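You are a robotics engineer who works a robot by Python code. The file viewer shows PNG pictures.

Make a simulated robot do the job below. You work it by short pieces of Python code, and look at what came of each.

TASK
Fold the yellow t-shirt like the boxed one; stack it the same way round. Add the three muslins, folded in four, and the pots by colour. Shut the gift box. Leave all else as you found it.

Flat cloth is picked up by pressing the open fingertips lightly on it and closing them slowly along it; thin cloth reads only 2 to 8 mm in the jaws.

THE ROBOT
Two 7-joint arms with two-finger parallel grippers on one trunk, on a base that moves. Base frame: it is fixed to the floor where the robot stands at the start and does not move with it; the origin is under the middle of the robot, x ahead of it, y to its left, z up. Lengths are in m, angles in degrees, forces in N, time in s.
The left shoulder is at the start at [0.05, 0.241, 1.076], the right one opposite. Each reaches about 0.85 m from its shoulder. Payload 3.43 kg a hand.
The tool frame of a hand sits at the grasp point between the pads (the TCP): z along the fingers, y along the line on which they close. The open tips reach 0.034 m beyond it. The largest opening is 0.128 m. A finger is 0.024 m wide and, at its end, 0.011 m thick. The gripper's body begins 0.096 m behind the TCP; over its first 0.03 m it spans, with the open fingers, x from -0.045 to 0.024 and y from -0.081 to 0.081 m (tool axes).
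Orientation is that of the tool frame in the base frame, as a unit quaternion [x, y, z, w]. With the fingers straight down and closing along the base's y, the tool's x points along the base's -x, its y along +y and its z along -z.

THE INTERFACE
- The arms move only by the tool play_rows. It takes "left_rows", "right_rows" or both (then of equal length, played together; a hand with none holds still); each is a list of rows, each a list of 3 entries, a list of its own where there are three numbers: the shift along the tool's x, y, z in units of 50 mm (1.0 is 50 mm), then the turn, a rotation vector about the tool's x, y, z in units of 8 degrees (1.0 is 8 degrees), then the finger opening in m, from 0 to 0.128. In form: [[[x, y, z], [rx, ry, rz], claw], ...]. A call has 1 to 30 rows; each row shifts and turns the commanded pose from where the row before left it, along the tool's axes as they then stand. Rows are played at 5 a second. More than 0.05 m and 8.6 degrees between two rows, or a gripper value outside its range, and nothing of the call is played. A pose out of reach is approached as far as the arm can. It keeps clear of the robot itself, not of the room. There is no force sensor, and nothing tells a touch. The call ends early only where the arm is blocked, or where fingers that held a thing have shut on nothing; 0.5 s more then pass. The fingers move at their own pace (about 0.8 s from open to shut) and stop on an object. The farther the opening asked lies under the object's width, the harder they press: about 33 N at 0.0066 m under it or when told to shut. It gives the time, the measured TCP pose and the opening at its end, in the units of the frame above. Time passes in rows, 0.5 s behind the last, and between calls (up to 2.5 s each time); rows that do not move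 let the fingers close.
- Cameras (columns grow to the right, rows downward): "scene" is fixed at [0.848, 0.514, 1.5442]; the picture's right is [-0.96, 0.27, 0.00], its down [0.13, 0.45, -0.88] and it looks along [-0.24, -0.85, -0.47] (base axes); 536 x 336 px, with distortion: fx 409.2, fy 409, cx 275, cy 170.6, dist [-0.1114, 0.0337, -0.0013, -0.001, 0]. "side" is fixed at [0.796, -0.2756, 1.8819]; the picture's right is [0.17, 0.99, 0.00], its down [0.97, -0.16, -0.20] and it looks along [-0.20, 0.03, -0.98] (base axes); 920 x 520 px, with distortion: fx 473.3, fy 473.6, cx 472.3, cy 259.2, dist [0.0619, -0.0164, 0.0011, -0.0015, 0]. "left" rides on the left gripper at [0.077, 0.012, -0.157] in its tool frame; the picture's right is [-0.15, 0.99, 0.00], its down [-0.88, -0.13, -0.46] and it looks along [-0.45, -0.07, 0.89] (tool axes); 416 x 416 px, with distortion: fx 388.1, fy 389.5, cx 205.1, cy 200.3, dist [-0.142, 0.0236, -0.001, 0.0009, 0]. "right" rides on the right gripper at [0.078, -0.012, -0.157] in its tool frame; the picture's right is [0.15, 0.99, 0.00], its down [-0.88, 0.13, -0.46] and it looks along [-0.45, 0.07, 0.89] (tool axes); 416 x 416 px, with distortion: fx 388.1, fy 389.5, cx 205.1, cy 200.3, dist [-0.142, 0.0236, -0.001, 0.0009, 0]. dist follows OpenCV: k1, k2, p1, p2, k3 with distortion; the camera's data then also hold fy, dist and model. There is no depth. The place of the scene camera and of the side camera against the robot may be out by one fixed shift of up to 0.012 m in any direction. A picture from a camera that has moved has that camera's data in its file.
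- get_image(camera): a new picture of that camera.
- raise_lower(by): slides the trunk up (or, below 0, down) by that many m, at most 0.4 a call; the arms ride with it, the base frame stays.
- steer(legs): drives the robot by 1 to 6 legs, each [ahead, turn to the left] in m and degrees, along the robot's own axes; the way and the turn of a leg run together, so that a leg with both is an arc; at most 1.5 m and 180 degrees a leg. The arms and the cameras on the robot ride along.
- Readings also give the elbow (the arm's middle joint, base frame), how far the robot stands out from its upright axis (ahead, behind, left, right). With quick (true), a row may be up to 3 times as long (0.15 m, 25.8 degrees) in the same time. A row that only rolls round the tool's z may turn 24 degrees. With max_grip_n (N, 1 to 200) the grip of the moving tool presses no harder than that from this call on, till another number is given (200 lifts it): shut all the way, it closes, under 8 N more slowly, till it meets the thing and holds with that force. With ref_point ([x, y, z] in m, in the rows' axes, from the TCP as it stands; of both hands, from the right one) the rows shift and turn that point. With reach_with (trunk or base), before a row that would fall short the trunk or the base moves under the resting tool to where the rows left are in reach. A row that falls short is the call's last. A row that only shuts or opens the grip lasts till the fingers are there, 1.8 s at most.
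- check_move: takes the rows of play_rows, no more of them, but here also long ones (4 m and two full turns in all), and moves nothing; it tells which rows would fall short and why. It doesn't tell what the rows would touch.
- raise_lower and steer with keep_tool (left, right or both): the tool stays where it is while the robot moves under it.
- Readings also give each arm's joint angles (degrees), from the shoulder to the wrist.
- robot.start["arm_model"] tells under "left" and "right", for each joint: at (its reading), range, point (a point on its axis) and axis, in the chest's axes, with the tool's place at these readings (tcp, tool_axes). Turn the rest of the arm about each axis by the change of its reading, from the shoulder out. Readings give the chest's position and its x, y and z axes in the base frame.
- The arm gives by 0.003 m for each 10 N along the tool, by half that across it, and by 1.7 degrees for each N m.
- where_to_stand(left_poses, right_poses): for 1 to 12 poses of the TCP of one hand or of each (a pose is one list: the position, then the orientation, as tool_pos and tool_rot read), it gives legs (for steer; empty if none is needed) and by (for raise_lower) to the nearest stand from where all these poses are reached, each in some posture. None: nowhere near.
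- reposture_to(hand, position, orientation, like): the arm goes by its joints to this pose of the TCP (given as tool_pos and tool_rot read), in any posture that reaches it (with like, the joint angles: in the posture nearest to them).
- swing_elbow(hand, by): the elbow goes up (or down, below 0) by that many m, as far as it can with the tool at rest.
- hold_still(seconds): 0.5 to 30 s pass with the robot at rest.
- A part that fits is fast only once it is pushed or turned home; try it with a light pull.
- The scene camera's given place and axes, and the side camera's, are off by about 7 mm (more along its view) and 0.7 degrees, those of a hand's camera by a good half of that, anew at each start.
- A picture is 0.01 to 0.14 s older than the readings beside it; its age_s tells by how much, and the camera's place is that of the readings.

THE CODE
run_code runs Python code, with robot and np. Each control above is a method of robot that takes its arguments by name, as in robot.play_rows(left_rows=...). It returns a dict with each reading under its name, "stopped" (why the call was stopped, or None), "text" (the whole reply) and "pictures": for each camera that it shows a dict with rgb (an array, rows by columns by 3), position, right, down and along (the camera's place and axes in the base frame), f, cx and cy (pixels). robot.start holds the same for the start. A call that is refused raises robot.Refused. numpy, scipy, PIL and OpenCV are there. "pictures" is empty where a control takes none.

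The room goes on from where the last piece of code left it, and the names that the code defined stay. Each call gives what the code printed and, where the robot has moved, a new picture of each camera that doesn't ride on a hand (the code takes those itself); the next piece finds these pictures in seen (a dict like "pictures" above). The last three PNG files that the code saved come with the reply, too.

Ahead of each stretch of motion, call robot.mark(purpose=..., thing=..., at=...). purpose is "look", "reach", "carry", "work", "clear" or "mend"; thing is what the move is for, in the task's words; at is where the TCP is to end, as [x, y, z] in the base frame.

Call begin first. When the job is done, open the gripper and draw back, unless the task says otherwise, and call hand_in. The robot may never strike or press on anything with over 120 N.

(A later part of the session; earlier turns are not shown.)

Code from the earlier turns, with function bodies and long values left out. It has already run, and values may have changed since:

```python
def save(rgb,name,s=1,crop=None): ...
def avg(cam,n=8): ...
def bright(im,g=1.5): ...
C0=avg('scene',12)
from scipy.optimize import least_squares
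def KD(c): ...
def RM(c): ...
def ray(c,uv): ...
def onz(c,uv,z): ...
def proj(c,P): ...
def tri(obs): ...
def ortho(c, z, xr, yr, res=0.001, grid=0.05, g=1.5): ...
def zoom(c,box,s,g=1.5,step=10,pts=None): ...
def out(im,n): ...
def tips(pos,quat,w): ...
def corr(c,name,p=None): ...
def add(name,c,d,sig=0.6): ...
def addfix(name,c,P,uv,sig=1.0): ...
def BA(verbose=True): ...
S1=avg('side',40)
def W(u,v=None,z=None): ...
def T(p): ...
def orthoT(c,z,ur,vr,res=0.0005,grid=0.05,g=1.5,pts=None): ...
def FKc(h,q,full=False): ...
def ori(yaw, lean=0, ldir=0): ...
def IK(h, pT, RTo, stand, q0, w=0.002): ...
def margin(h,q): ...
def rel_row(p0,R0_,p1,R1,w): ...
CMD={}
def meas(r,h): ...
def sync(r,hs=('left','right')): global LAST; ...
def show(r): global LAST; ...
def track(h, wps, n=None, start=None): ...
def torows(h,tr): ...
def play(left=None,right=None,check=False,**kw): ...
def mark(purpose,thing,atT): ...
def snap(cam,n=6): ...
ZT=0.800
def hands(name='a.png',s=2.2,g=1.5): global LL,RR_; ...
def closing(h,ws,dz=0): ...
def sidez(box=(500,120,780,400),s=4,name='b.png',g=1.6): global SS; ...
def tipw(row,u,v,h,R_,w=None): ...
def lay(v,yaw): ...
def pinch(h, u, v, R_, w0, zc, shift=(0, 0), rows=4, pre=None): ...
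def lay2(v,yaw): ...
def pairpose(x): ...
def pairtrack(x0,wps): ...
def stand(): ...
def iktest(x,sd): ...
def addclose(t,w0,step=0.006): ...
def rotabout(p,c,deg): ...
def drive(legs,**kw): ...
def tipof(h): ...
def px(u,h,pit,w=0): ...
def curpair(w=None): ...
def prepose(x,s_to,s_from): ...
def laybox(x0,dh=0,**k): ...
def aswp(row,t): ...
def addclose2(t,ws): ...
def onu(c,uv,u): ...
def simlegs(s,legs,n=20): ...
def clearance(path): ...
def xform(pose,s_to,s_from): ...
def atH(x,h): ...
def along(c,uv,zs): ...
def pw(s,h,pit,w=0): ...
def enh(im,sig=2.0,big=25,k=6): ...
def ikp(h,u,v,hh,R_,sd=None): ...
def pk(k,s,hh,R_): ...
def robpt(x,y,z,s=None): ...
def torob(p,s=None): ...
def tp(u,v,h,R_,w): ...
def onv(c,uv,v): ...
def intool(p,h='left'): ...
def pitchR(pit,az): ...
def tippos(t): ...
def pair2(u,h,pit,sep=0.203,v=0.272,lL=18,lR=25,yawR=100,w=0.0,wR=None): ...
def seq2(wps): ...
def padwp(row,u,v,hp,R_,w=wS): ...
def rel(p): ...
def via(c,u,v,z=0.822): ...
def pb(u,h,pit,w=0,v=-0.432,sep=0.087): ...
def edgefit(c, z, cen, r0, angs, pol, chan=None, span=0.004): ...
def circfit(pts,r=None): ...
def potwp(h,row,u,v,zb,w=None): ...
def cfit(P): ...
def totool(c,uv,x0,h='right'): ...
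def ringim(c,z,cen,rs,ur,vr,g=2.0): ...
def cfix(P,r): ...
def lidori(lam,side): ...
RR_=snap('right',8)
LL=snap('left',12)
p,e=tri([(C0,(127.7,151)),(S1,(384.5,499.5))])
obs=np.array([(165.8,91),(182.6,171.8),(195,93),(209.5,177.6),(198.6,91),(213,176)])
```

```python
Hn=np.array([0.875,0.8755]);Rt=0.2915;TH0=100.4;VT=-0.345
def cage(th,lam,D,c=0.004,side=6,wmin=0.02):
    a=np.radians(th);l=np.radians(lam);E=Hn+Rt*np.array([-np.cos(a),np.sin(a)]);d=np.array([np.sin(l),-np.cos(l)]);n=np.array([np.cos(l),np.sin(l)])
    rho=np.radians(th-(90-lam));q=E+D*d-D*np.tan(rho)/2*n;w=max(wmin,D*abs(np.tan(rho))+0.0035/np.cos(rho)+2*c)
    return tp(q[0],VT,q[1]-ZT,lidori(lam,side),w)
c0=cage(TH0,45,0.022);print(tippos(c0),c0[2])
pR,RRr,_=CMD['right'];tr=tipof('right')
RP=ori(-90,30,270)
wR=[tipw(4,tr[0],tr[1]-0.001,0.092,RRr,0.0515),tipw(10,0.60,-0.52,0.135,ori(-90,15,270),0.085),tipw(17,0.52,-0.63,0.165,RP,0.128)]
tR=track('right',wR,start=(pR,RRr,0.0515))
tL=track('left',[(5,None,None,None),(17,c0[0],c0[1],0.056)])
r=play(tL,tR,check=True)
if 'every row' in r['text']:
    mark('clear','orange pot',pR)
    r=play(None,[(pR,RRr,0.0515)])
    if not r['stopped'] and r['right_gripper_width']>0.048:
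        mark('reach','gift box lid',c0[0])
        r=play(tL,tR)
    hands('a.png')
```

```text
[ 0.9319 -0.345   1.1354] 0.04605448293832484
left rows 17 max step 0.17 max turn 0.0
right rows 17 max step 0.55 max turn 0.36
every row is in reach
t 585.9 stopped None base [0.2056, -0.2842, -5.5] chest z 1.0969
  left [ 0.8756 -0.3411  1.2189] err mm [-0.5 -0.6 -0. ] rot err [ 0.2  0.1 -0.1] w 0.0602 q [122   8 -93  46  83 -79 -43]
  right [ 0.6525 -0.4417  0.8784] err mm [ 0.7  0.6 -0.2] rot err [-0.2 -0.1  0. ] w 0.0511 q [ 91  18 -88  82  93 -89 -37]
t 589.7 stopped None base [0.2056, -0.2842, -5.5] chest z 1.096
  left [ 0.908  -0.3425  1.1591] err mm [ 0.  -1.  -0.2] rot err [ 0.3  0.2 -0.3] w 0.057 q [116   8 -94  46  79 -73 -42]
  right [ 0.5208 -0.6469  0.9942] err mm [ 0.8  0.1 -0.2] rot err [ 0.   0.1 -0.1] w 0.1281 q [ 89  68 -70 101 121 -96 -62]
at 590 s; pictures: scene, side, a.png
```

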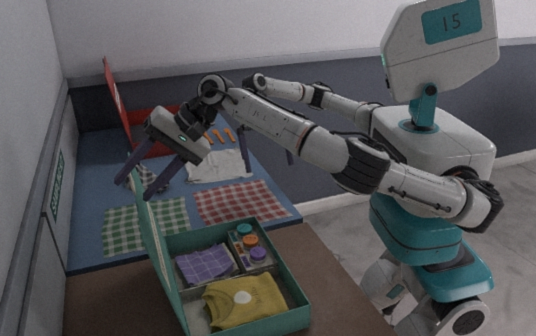

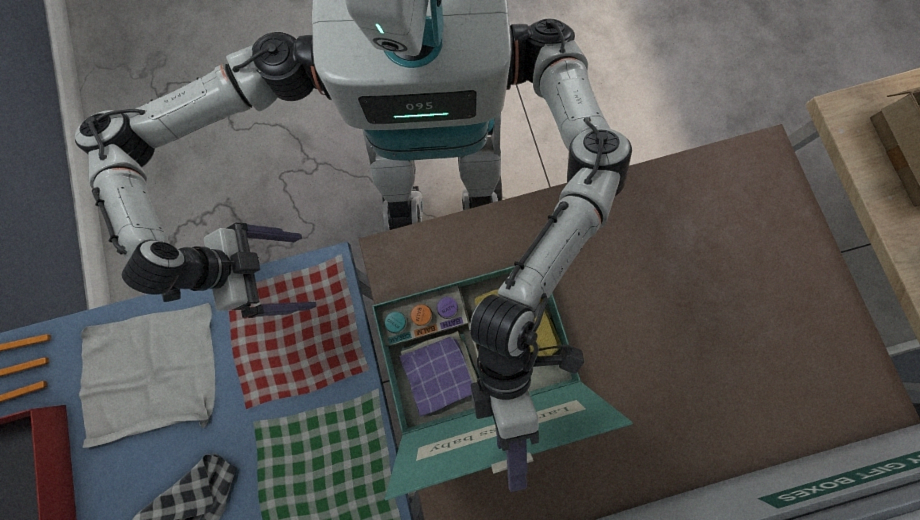

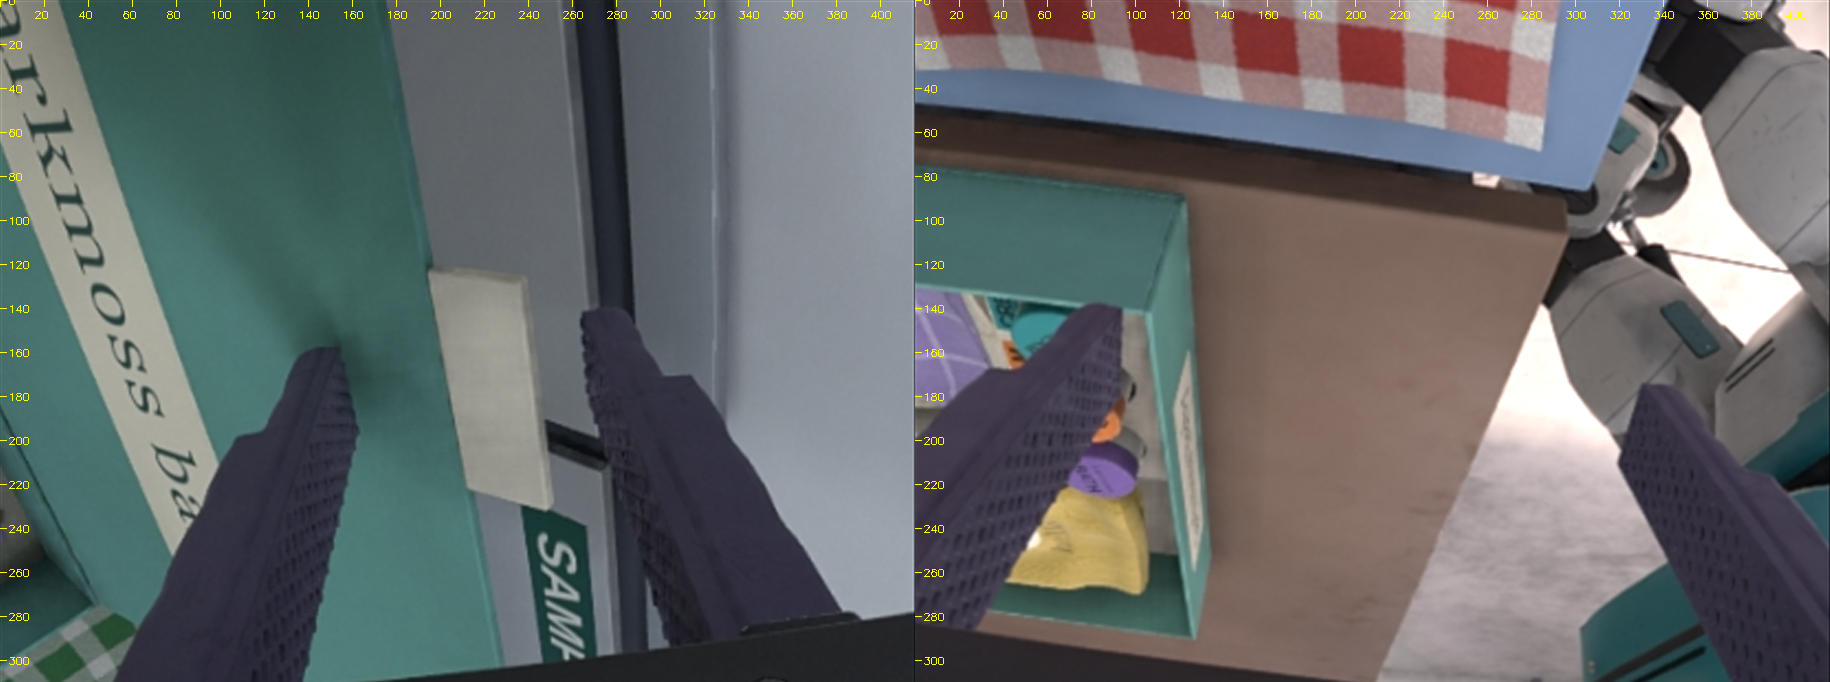

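```python
SS=snap('side',10);SC=snap('scene',10);L2=snap('left',12)
out(np.hstack([zoom(SS,(360,250,600,450),4,1.6,20),zoom(SC,(150,205,320,336),6.106,1.6,20)[:800]]) if zoom(SC,(150,205,320,336),6.106,1.6,20).shape[0]>=800 else zoom(SC,(150,205,320,336),8,1.6,20),'a.png')
out(zoom(L2,(180,105,290,245),7,1.3,10),'b.png')
out(np.hstack([orthoT(SS,0.864,(0.60,0.88),(-0.54,-0.15),0.0005,0.05,1.6)]),'c.png')
```

```text
at 590 s; pictures: a.png, b.png, c.png
```

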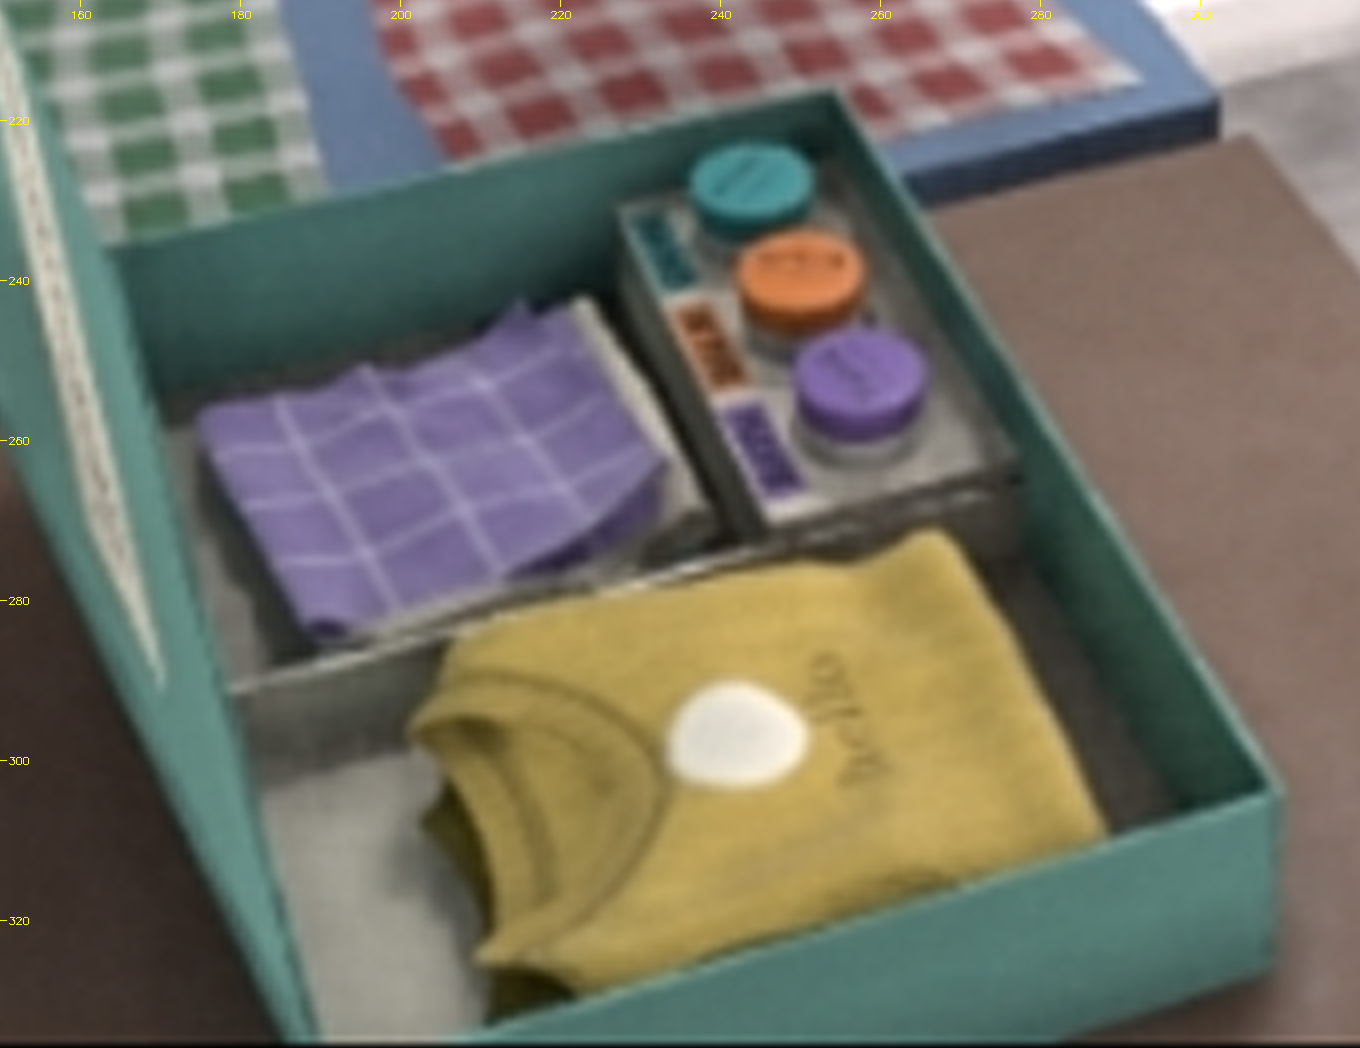

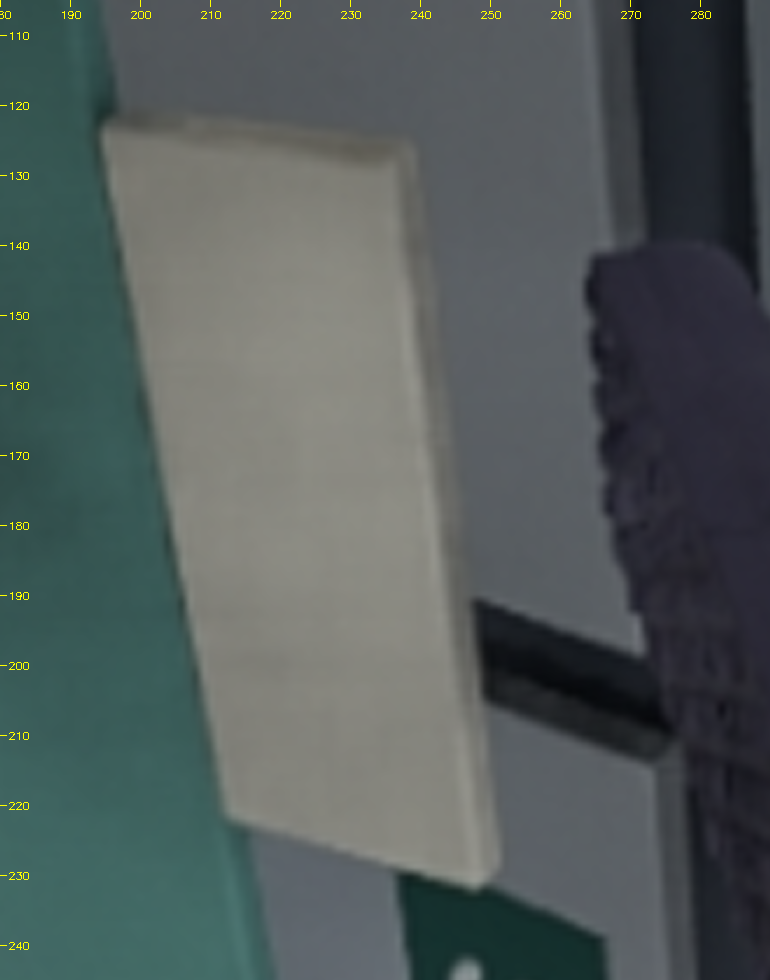

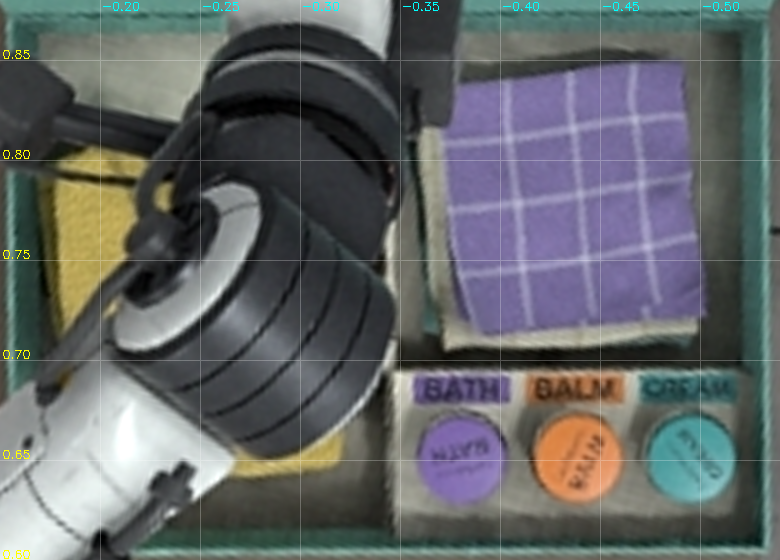

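```python
obs2=np.array([(194.3,123.8),(211.8,221.8),(235.6,129),(248,232),(239.2,125.3),(251.5,229.3)])
for wd in (0.059,0.060,0.061):
    def f(x):
        ub,zb,ut,zt,v0,th=x;e=np.array([ut-ub,zt-zb]);e/=np.linalg.norm(e);n=np.array([e[1],-e[0]])*th
        P=np.array([[ub,v0+wd/2,zb],[ub,v0-wd/2,zb],[ut,v0+wd/2,zt],[ut,v0-wd/2,zt],[ut+n[0],v0+wd/2,zt+n[1]],[ut+n[0],v0-wd/2,zt+n[1]]])
        return (proj(L2,W(P))-obs2).ravel()
    s=least_squares(f,[0.915,1.144,0.92,1.166,-0.344,0.003]);x=s.x
    print(wd,x.round(4),np.abs(s.fun).max().round(2),'R base',np.hypot(x[0]-0.875,x[1]-0.874).round(4),'R tip',np.hypot(x[2]-0.875,x[3]-0.874).round(4),'ang',np.degrees(np.arctan2(x[2]-0.875,x[3]-0.874)).round(1))
# front wall from right cam
for uv in [(108.5,142),(127,290),(123,89),(134,252)]:
    print(uv,[T(onz(RR_,uv,z)).round(4) for z in (0.80,0.873)])
def arc(th0,th1,n,start_w=None):
    o=[];s=np.linspace(0,1,n+1)[1:];s=0.5-0.5*np.cos(np.pi*s);s=0.75*s+0.25*np.linspace(0,1,n+1)[1:]
    for k,x in enumerate(s):
        th=th0+(th1-th0)*x;D=np.interp(th,[0,30,100],[0.018,0.022,0.022]);o.append(cage(th,45,D))
    ws=[t[2] for t in o]
    return [(t[0],t[1],max(ws[k:k+3])) for k,t in enumerate(o)]
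t=arc(TH0,0,30)
r=play(t,None,check=True)
for x in t[::3]+[t[-1]]: print(tippos(x).round(3),round(x[2],3))
```

```text
0.059 [ 0.9231  1.137   0.9271  1.16   -0.3467  0.0033] 0.49 R base 0.2674 R tip 0.2907 ang 10.3
0.06 [ 0.9251  1.1347  0.9291  1.1581 -0.3483  0.0034] 0.49 R base 0.2655 R tip 0.2892 ang 10.8
0.061 [ 0.927   1.1324  0.9311  1.1563 -0.35    0.0034] 0.49 R base 0.2636 R tip 0.2878 ang 11.2
(108.5, 142) [array([ 0.6261, -0.452 ,  0.8   ]), array([ 0.6037, -0.5386,  0.873 ])]
(127, 290) [array([0.6253, 0.0392, 0.8   ]), array([ 0.6031, -0.1703,  0.873 ])]
(123, 89) [array([ 0.6059, -0.5347,  0.8   ]), array([ 0.5885, -0.6006,  0.873 ])]
(134, 252) [array([ 0.6036, -0.1647,  0.8   ]), array([ 0.5868, -0.3232,  0.873 ])]
left rows 30 max step 0.47 max turn 0.0
every row is in reach
[ 0.927 -0.345  1.137] 0.045
[ 0.901 -0.345  1.142] 0.038
[ 0.858 -0.345  1.144] 0.031
[ 0.802 -0.345  1.135] 0.024
[ 0.741 -0.345  1.11 ] 0.02
[ 0.686 -0.345  1.068] 0.02
[ 0.644 -0.345  1.014] 0.02
[ 0.618 -0.345  0.96 ] 0.025
[ 0.606 -0.345  0.914] 0.029
[ 0.603 -0.345  0.881] 0.031
[ 0.603 -0.345  0.869] 0.031
at 590 s; pictures: scene, side
```

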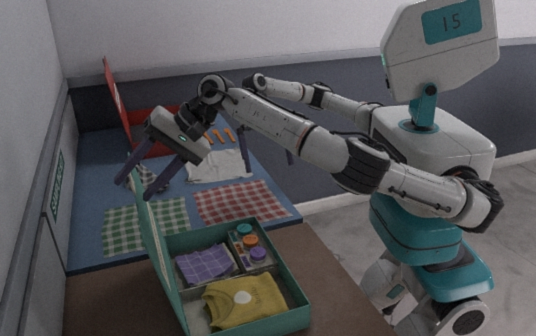

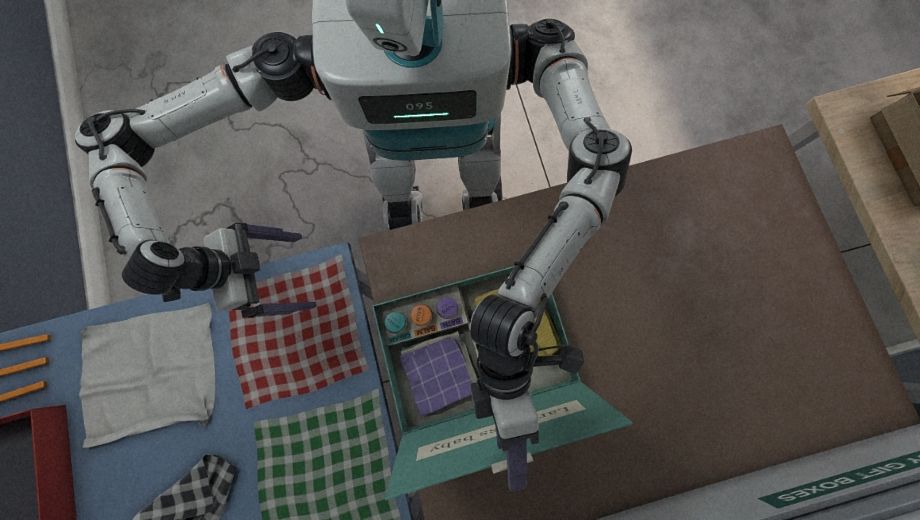

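```python
Rt=0.291;VT=-0.346
t=arc(TH0,0,30)
mark('work','gift box lid',t[-1][0])
r=play(t,None)
hands('a.png')
SC=snap('scene',8);out(zoom(SC,(140,170,380,336),6,1.6,20),'b.png')
```

```text
t 596.1 stopped None base [0.2056, -0.2841, -5.5] chest z 1.0971
  left [ 0.5788 -0.3429  0.893 ] err mm [-0.4 -0.5 -0. ] rot err [-0.2 -0.1  0.1] w 0.0322 q [ 110   10 -113  133   55  -90   46]
  right [ 0.5212 -0.6466  0.9944] err mm [ 1.2  0.4 -0. ] rot err [-0.1  0.2 -0.2] w 0.1281 q [ 89  68 -70 101 121 -96 -62]
at 596 s; pictures: scene, side, a.png, b.png
```

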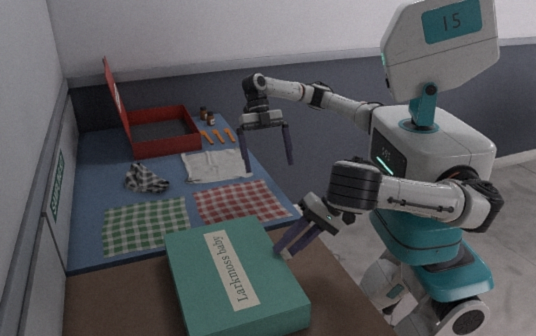

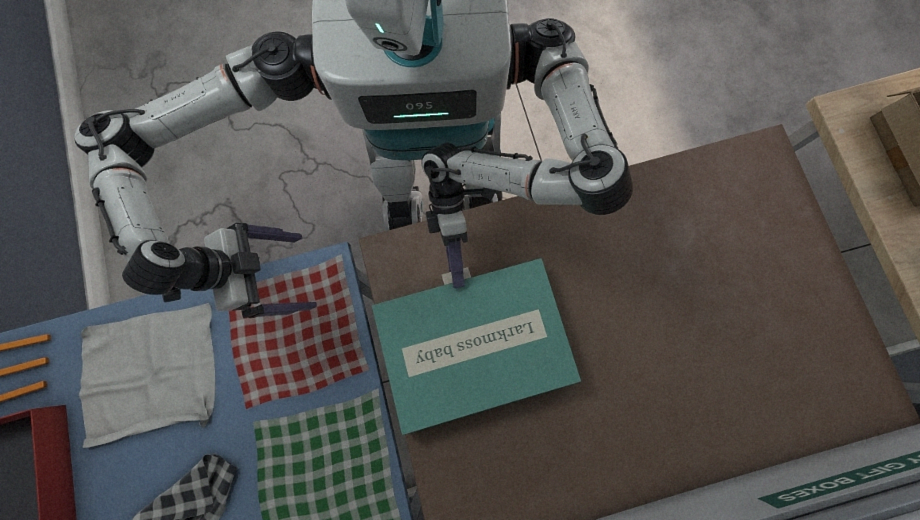

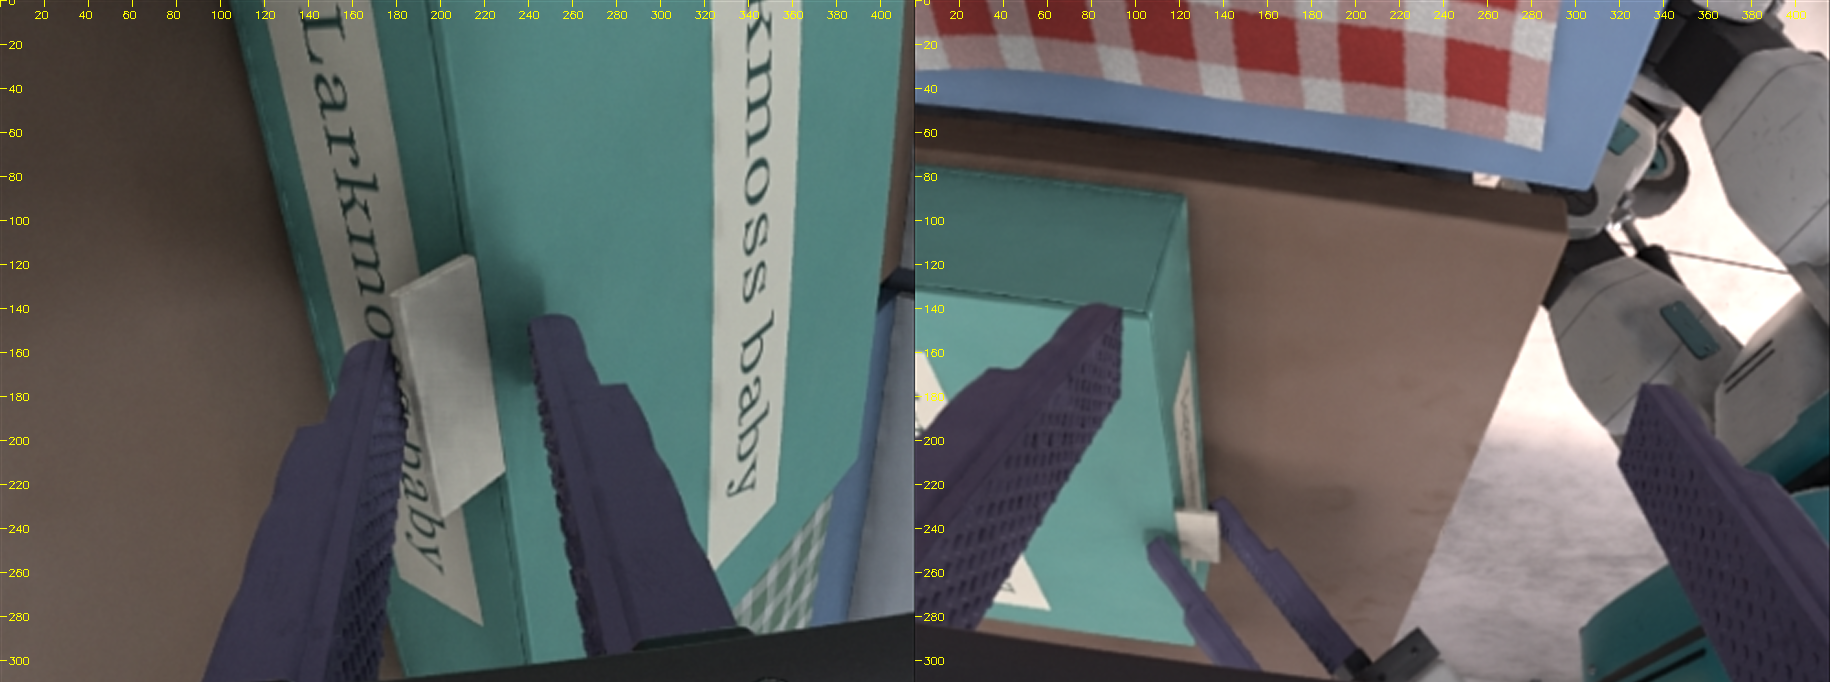

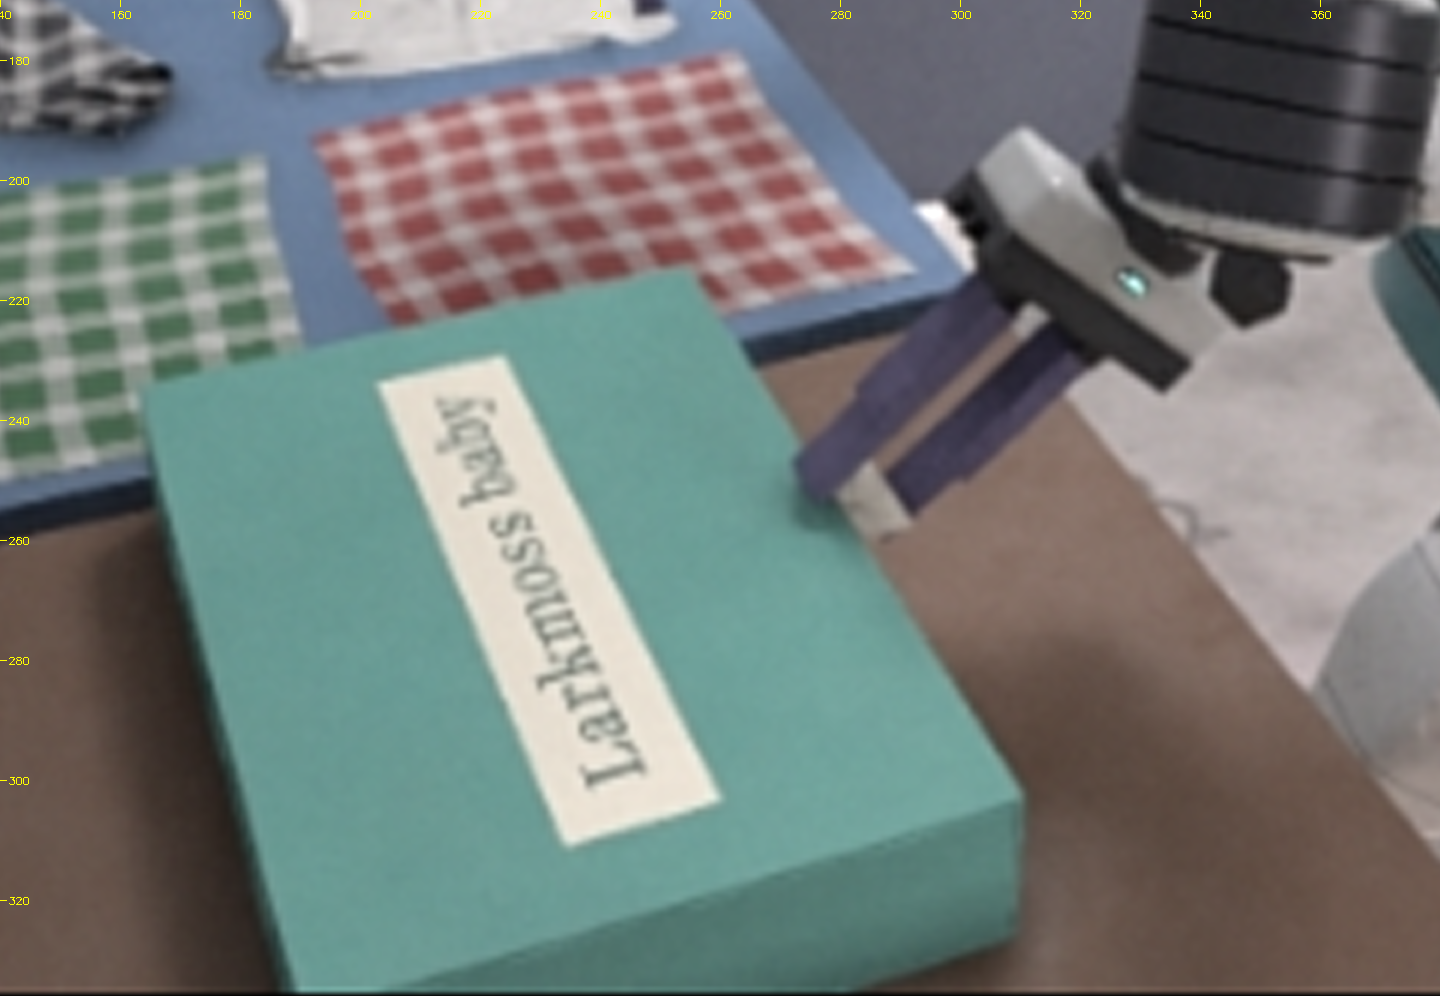

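```python
LL=snap('left',14);RR_=snap('right',14)
out(np.hstack([zoom(LL,(150,0,270,130),7,1.8,10),zoom(RR_,(20,70,150,200),7,1.8,10)]),'a.png')
tl=tipof('left');R0=CMD['left'][1];d=R0.apply([0,0,1.])
q=tl-0.04*d
wL=[tipw(4,q[0],q[1],q[2]-ZT,R0,0.05),tipw(10,0.555,-0.27,0.145,lidori(28,8),0.09),tipw(18,0.54,-0.05,0.17,lidori(10,12),0.128)]
tL=track('left',wL)
r=play(tL,None,check=True)
for x in tL[:10]:
    p,R_,w=x;print(tippos(x).round(3),round(w,3),'far',(tippos(x)+R_.apply([0,w/2,0])).round(3),'near',(tippos(x)-R_.apply([0,w/2,0])).round(3))
```

```text
left rows 18 max step 0.76 max turn 0.47
every row is in reach
[ 0.599 -0.346  0.872] 0.036 far [ 0.612 -0.346  0.885] near [ 0.587 -0.346  0.859]
[ 0.591 -0.345  0.879] 0.04 far [ 0.605 -0.345  0.894] near [ 0.576 -0.345  0.865]
[ 0.581 -0.343  0.888] 0.045 far [ 0.597 -0.343  0.904] near [ 0.565 -0.343  0.872]
[ 0.575 -0.342  0.897] 0.05 far [ 0.593 -0.342  0.915] near [ 0.557 -0.342  0.88 ]
[ 0.572 -0.338  0.906] 0.057 far [ 0.592 -0.338  0.925] near [ 0.551 -0.338  0.886]
[ 0.568 -0.329  0.914] 0.063 far [ 0.592 -0.329  0.936] near [ 0.544 -0.329  0.893]
[ 0.564 -0.317  0.923] 0.07 far [ 0.592 -0.317  0.945] near [ 0.537 -0.317  0.902]
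[ 0.561 -0.302  0.932] 0.077 far [ 0.592 -0.302  0.954] near [ 0.529 -0.302  0.91 ]
[ 0.558 -0.286  0.939] 0.083 far [ 0.593 -0.286  0.961] near [ 0.522 -0.286  0.918]
[ 0.555 -0.27   0.945] 0.09 far [ 0.595 -0.27   0.966] near [ 0.515 -0.27   0.924]
at 596 s; pictures: scene, side, a.png
```

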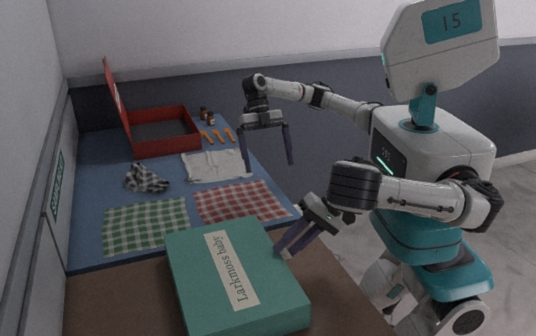

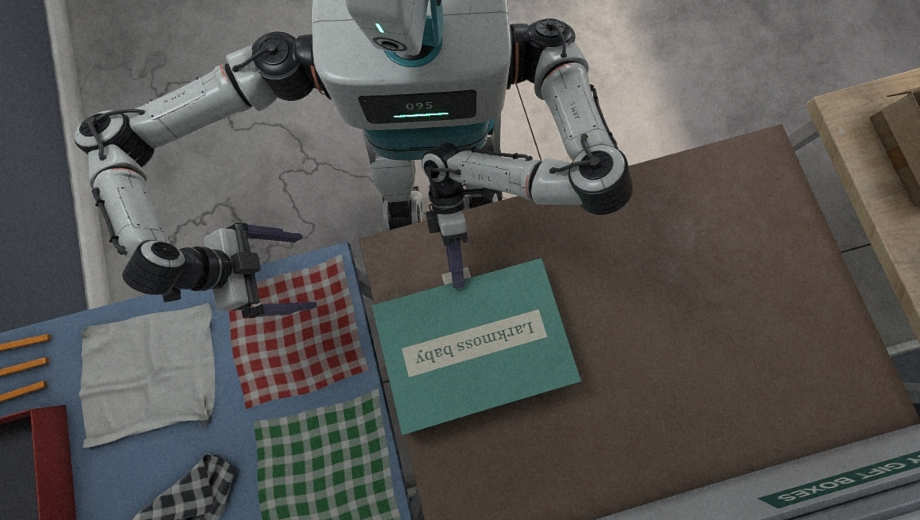

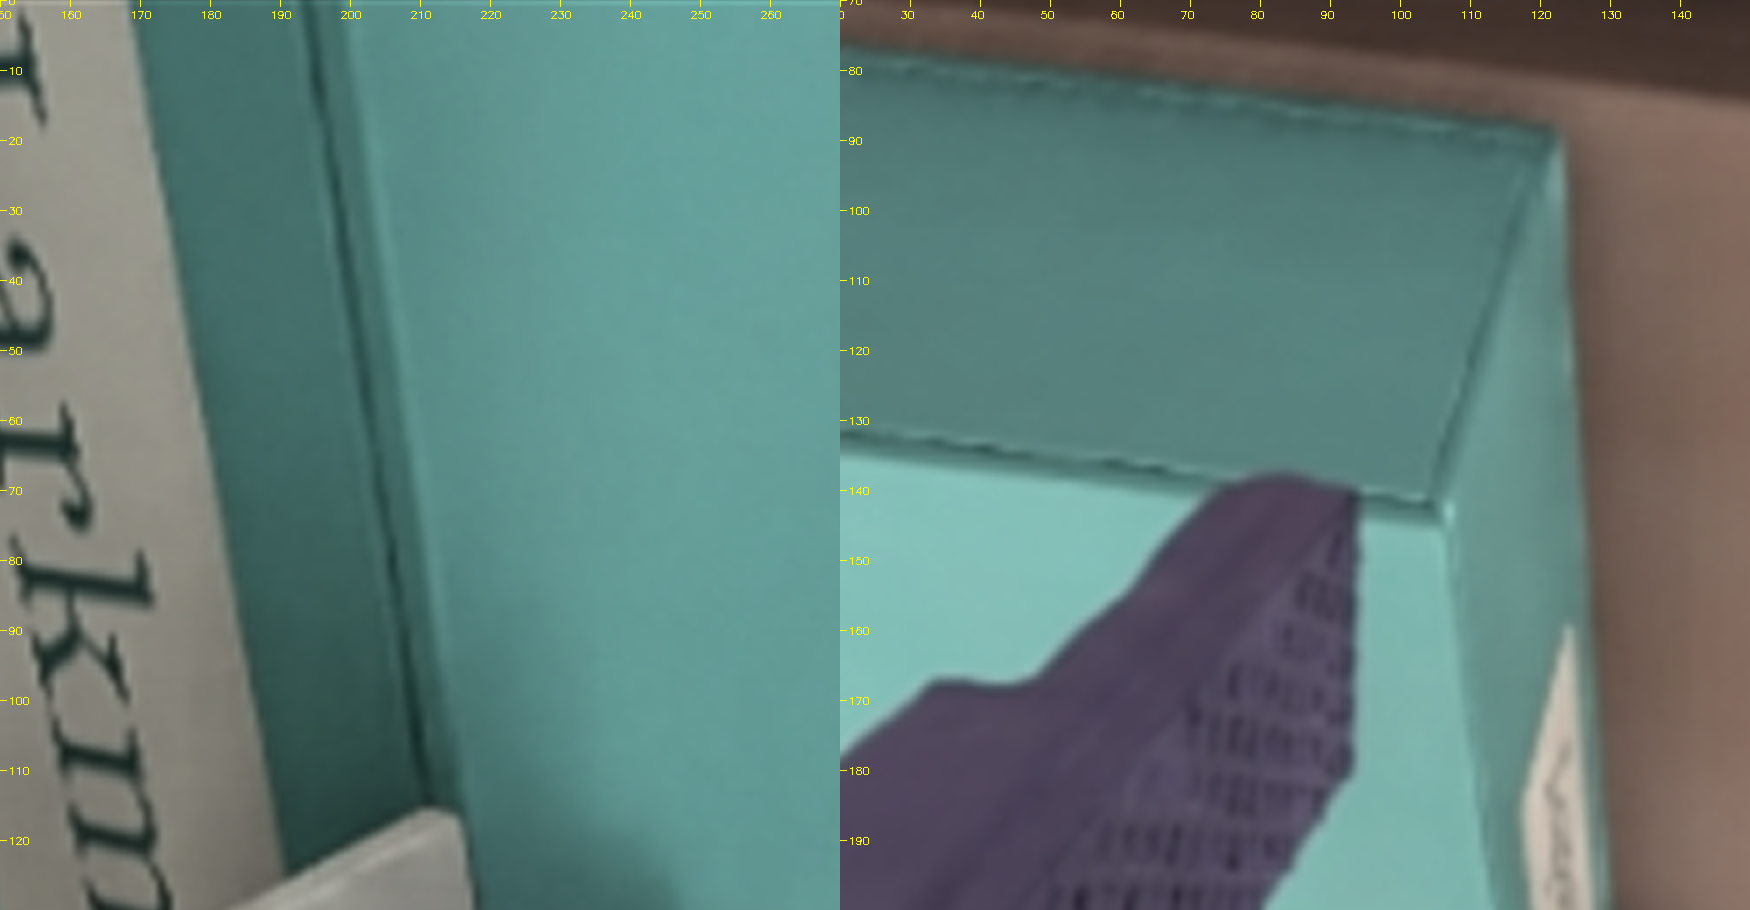

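```python
mark('clear','gift box lid',tL[-1][0])
r=play(tL,None)
hands('a.png')
SS=snap('side',10);SC=snap('scene',10)
out(np.vstack([zoom(S1,(0,150,920,520),1.7,1.4,100),zoom(SS,(0,150,920,520),1.7,1.4,100)]),'b.png')
out(np.vstack([zoom(C0,(40,40,400,336),2.6,1.4,100),zoom(SC,(40,40,400,336),2.6,1.4,100)]),'c.png')
```

```text
t 600.1 stopped None base [0.2056, -0.2842, -5.5] chest z 1.0972
  left [ 0.5336 -0.0424  1.0021] err mm [-0.6  0.5 -0.7] rot err [-0.3  0.2 -0.1] w 0.1281 q [118  93 -85 134 112 -98 -34]
  right [ 0.5211 -0.6466  0.9944] err mm [ 1.1  0.4 -0. ] rot err [-0.1  0.2 -0.2] w 0.1281 q [ 89  68 -70 101 121 -96 -62]
at 600 s; pictures: scene, side, a.png, b.png, c.png
```

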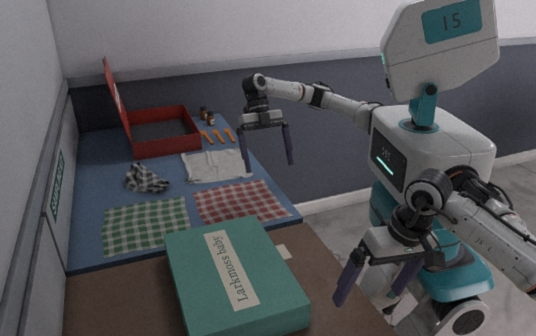

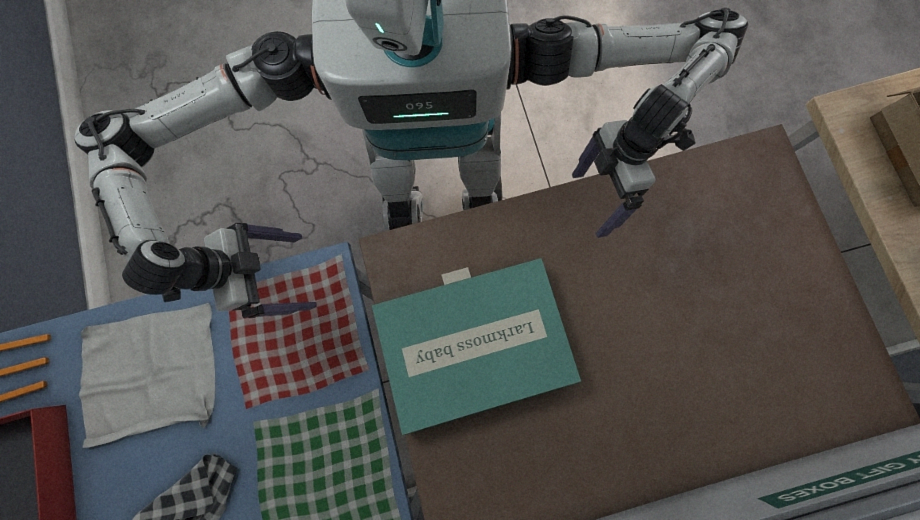

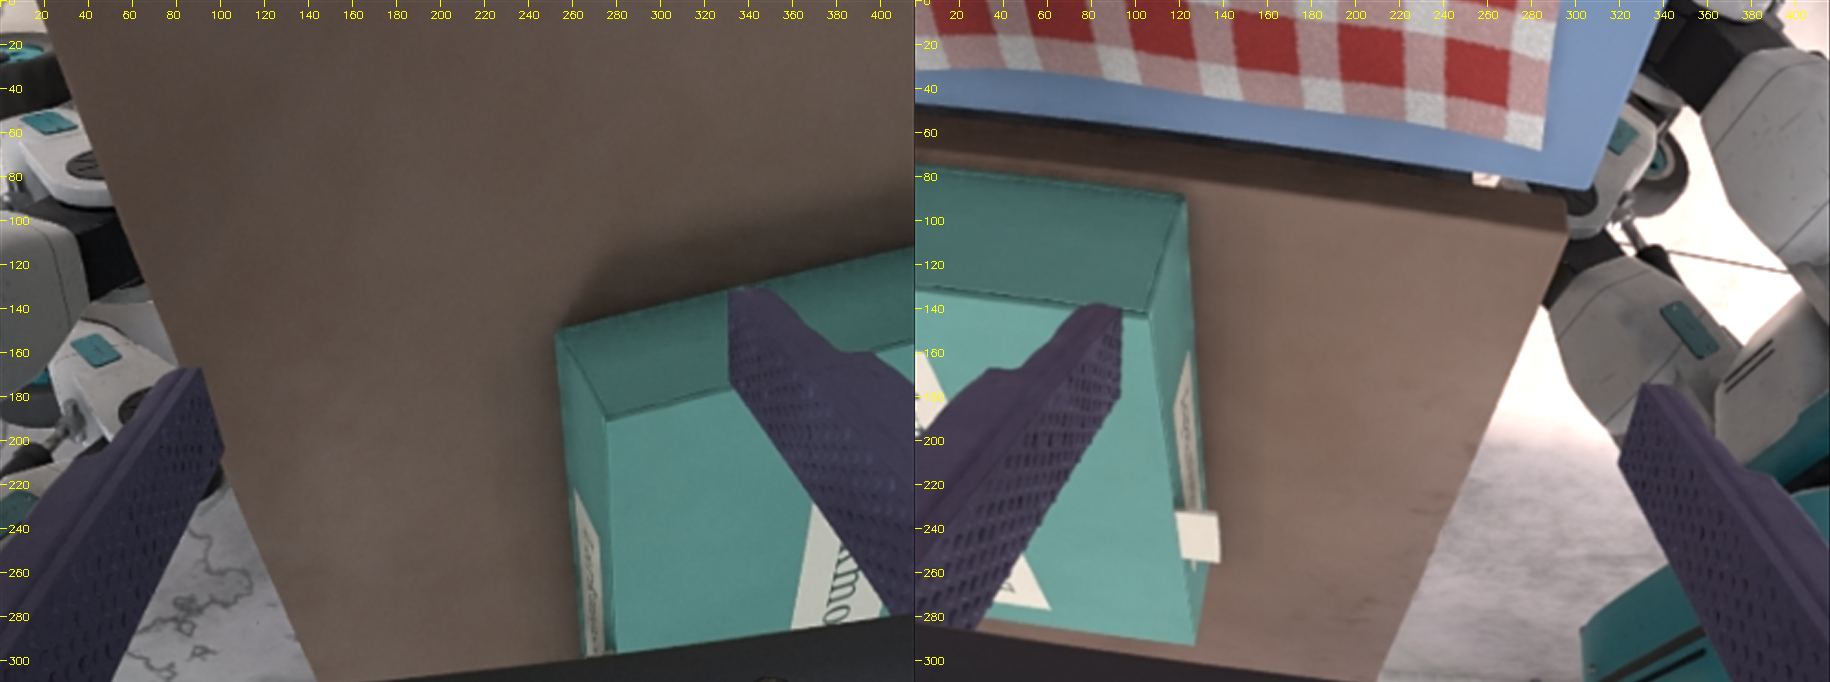

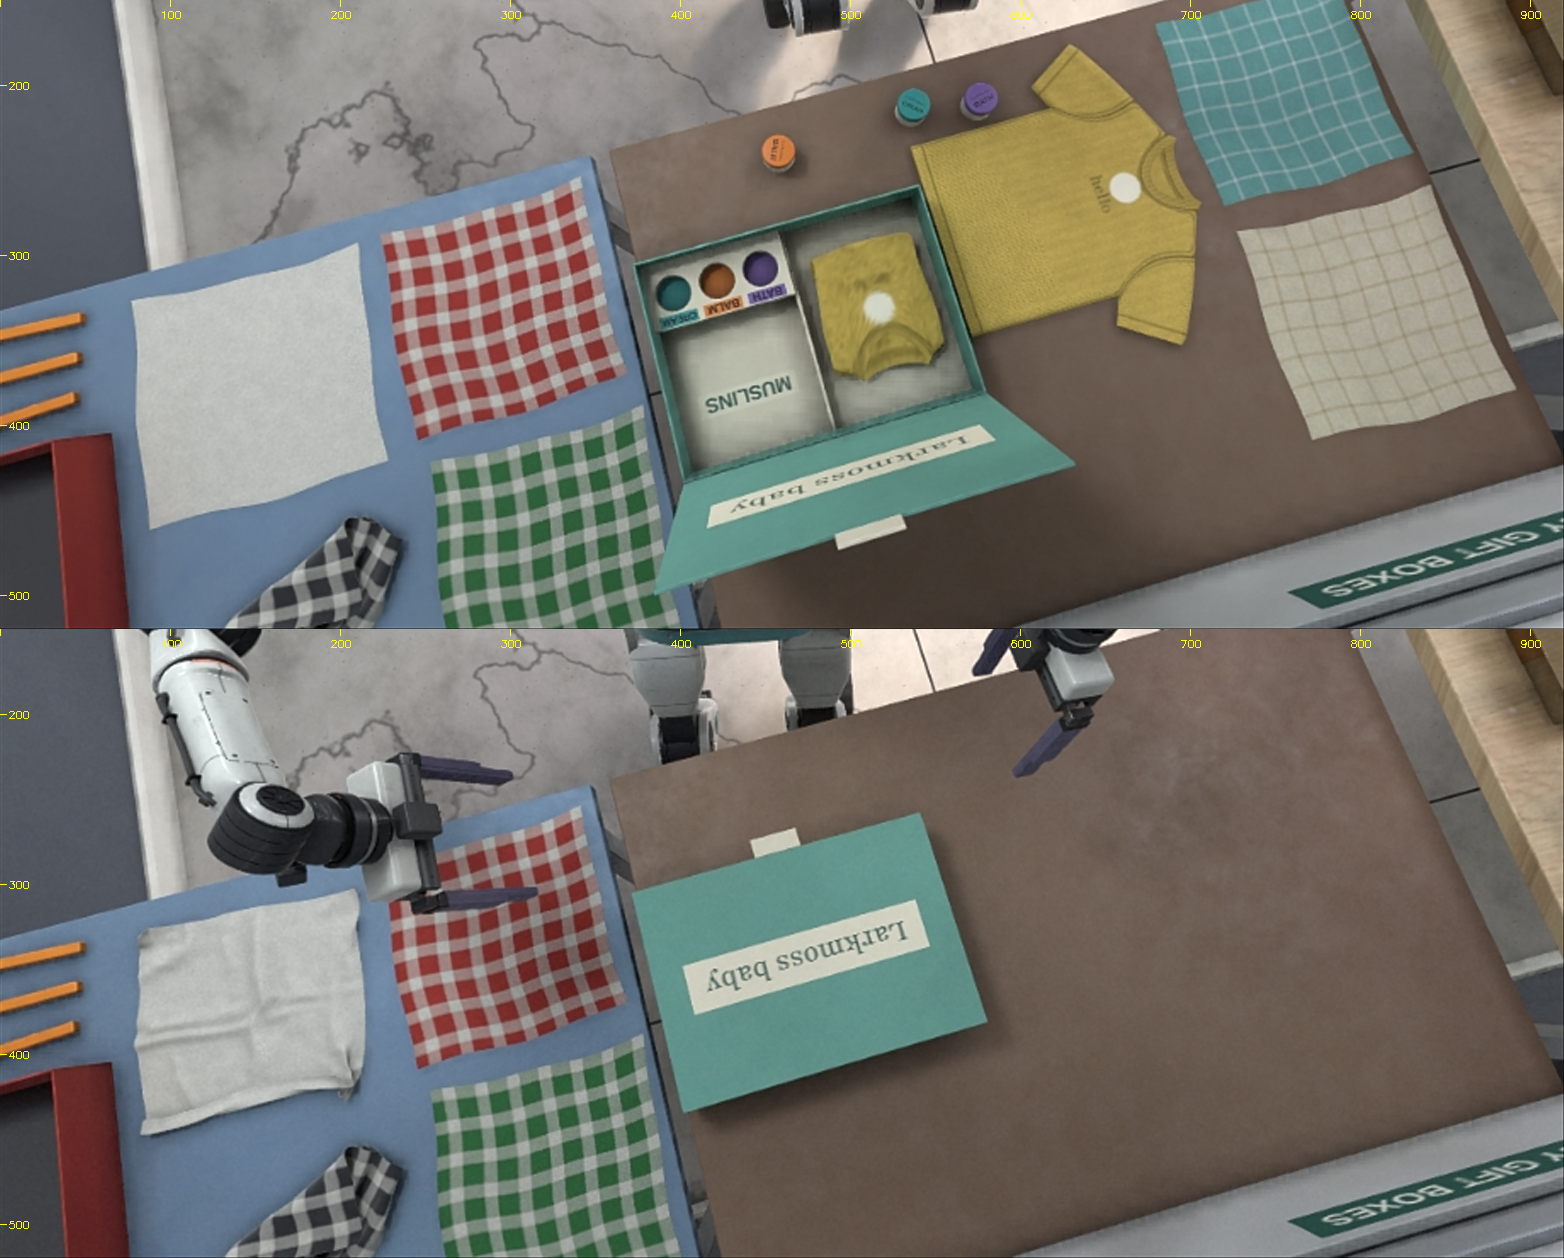

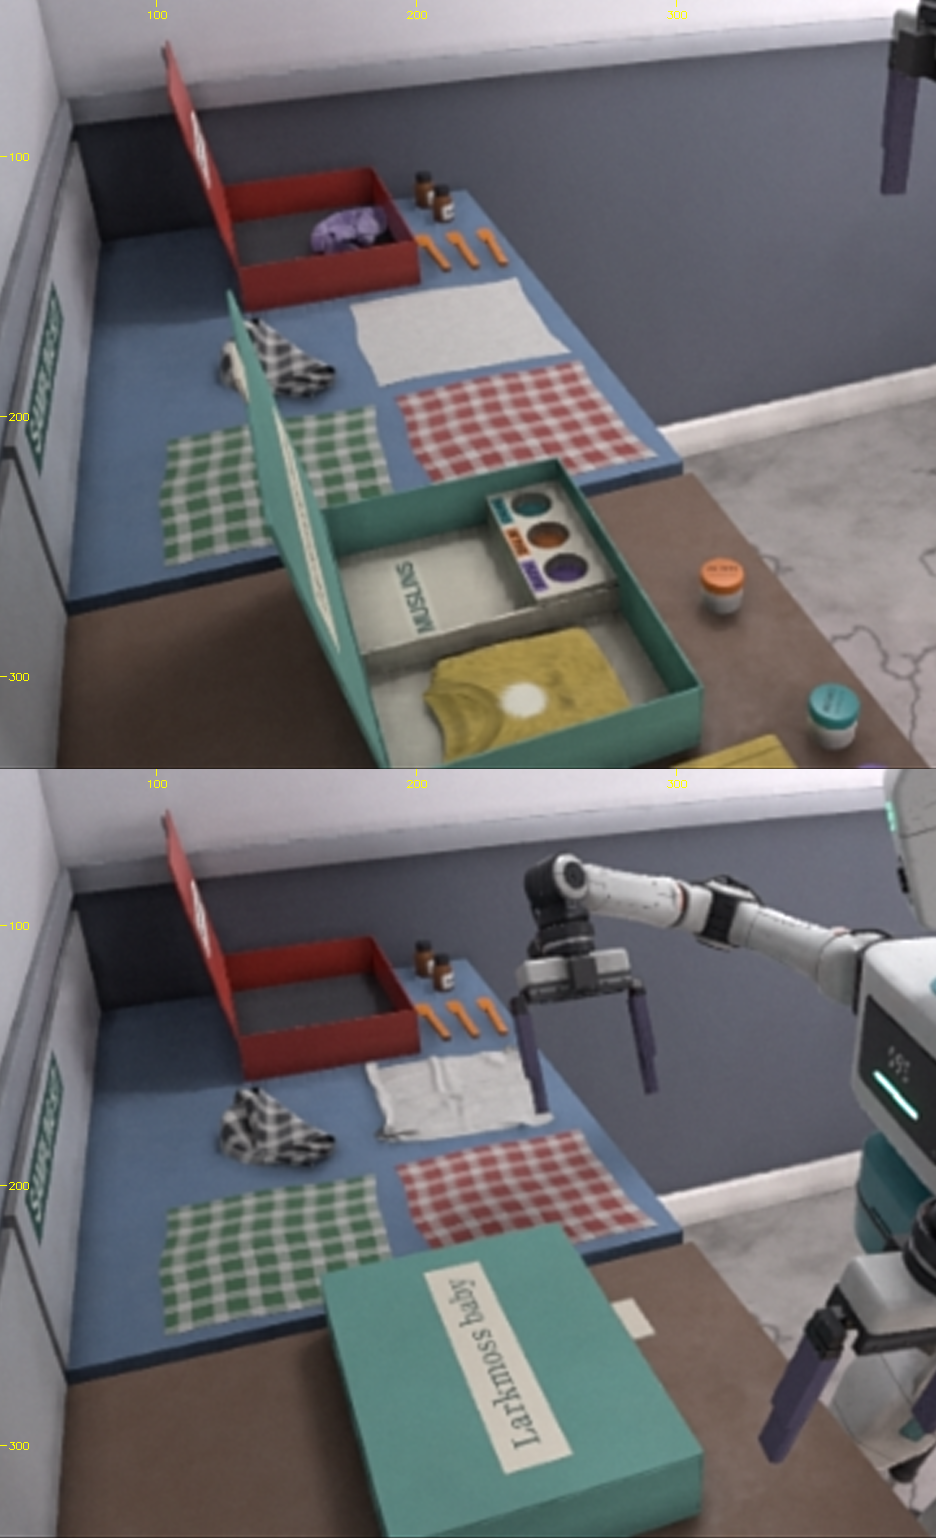

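Request:
hand_in()

```text
Handed in.
```

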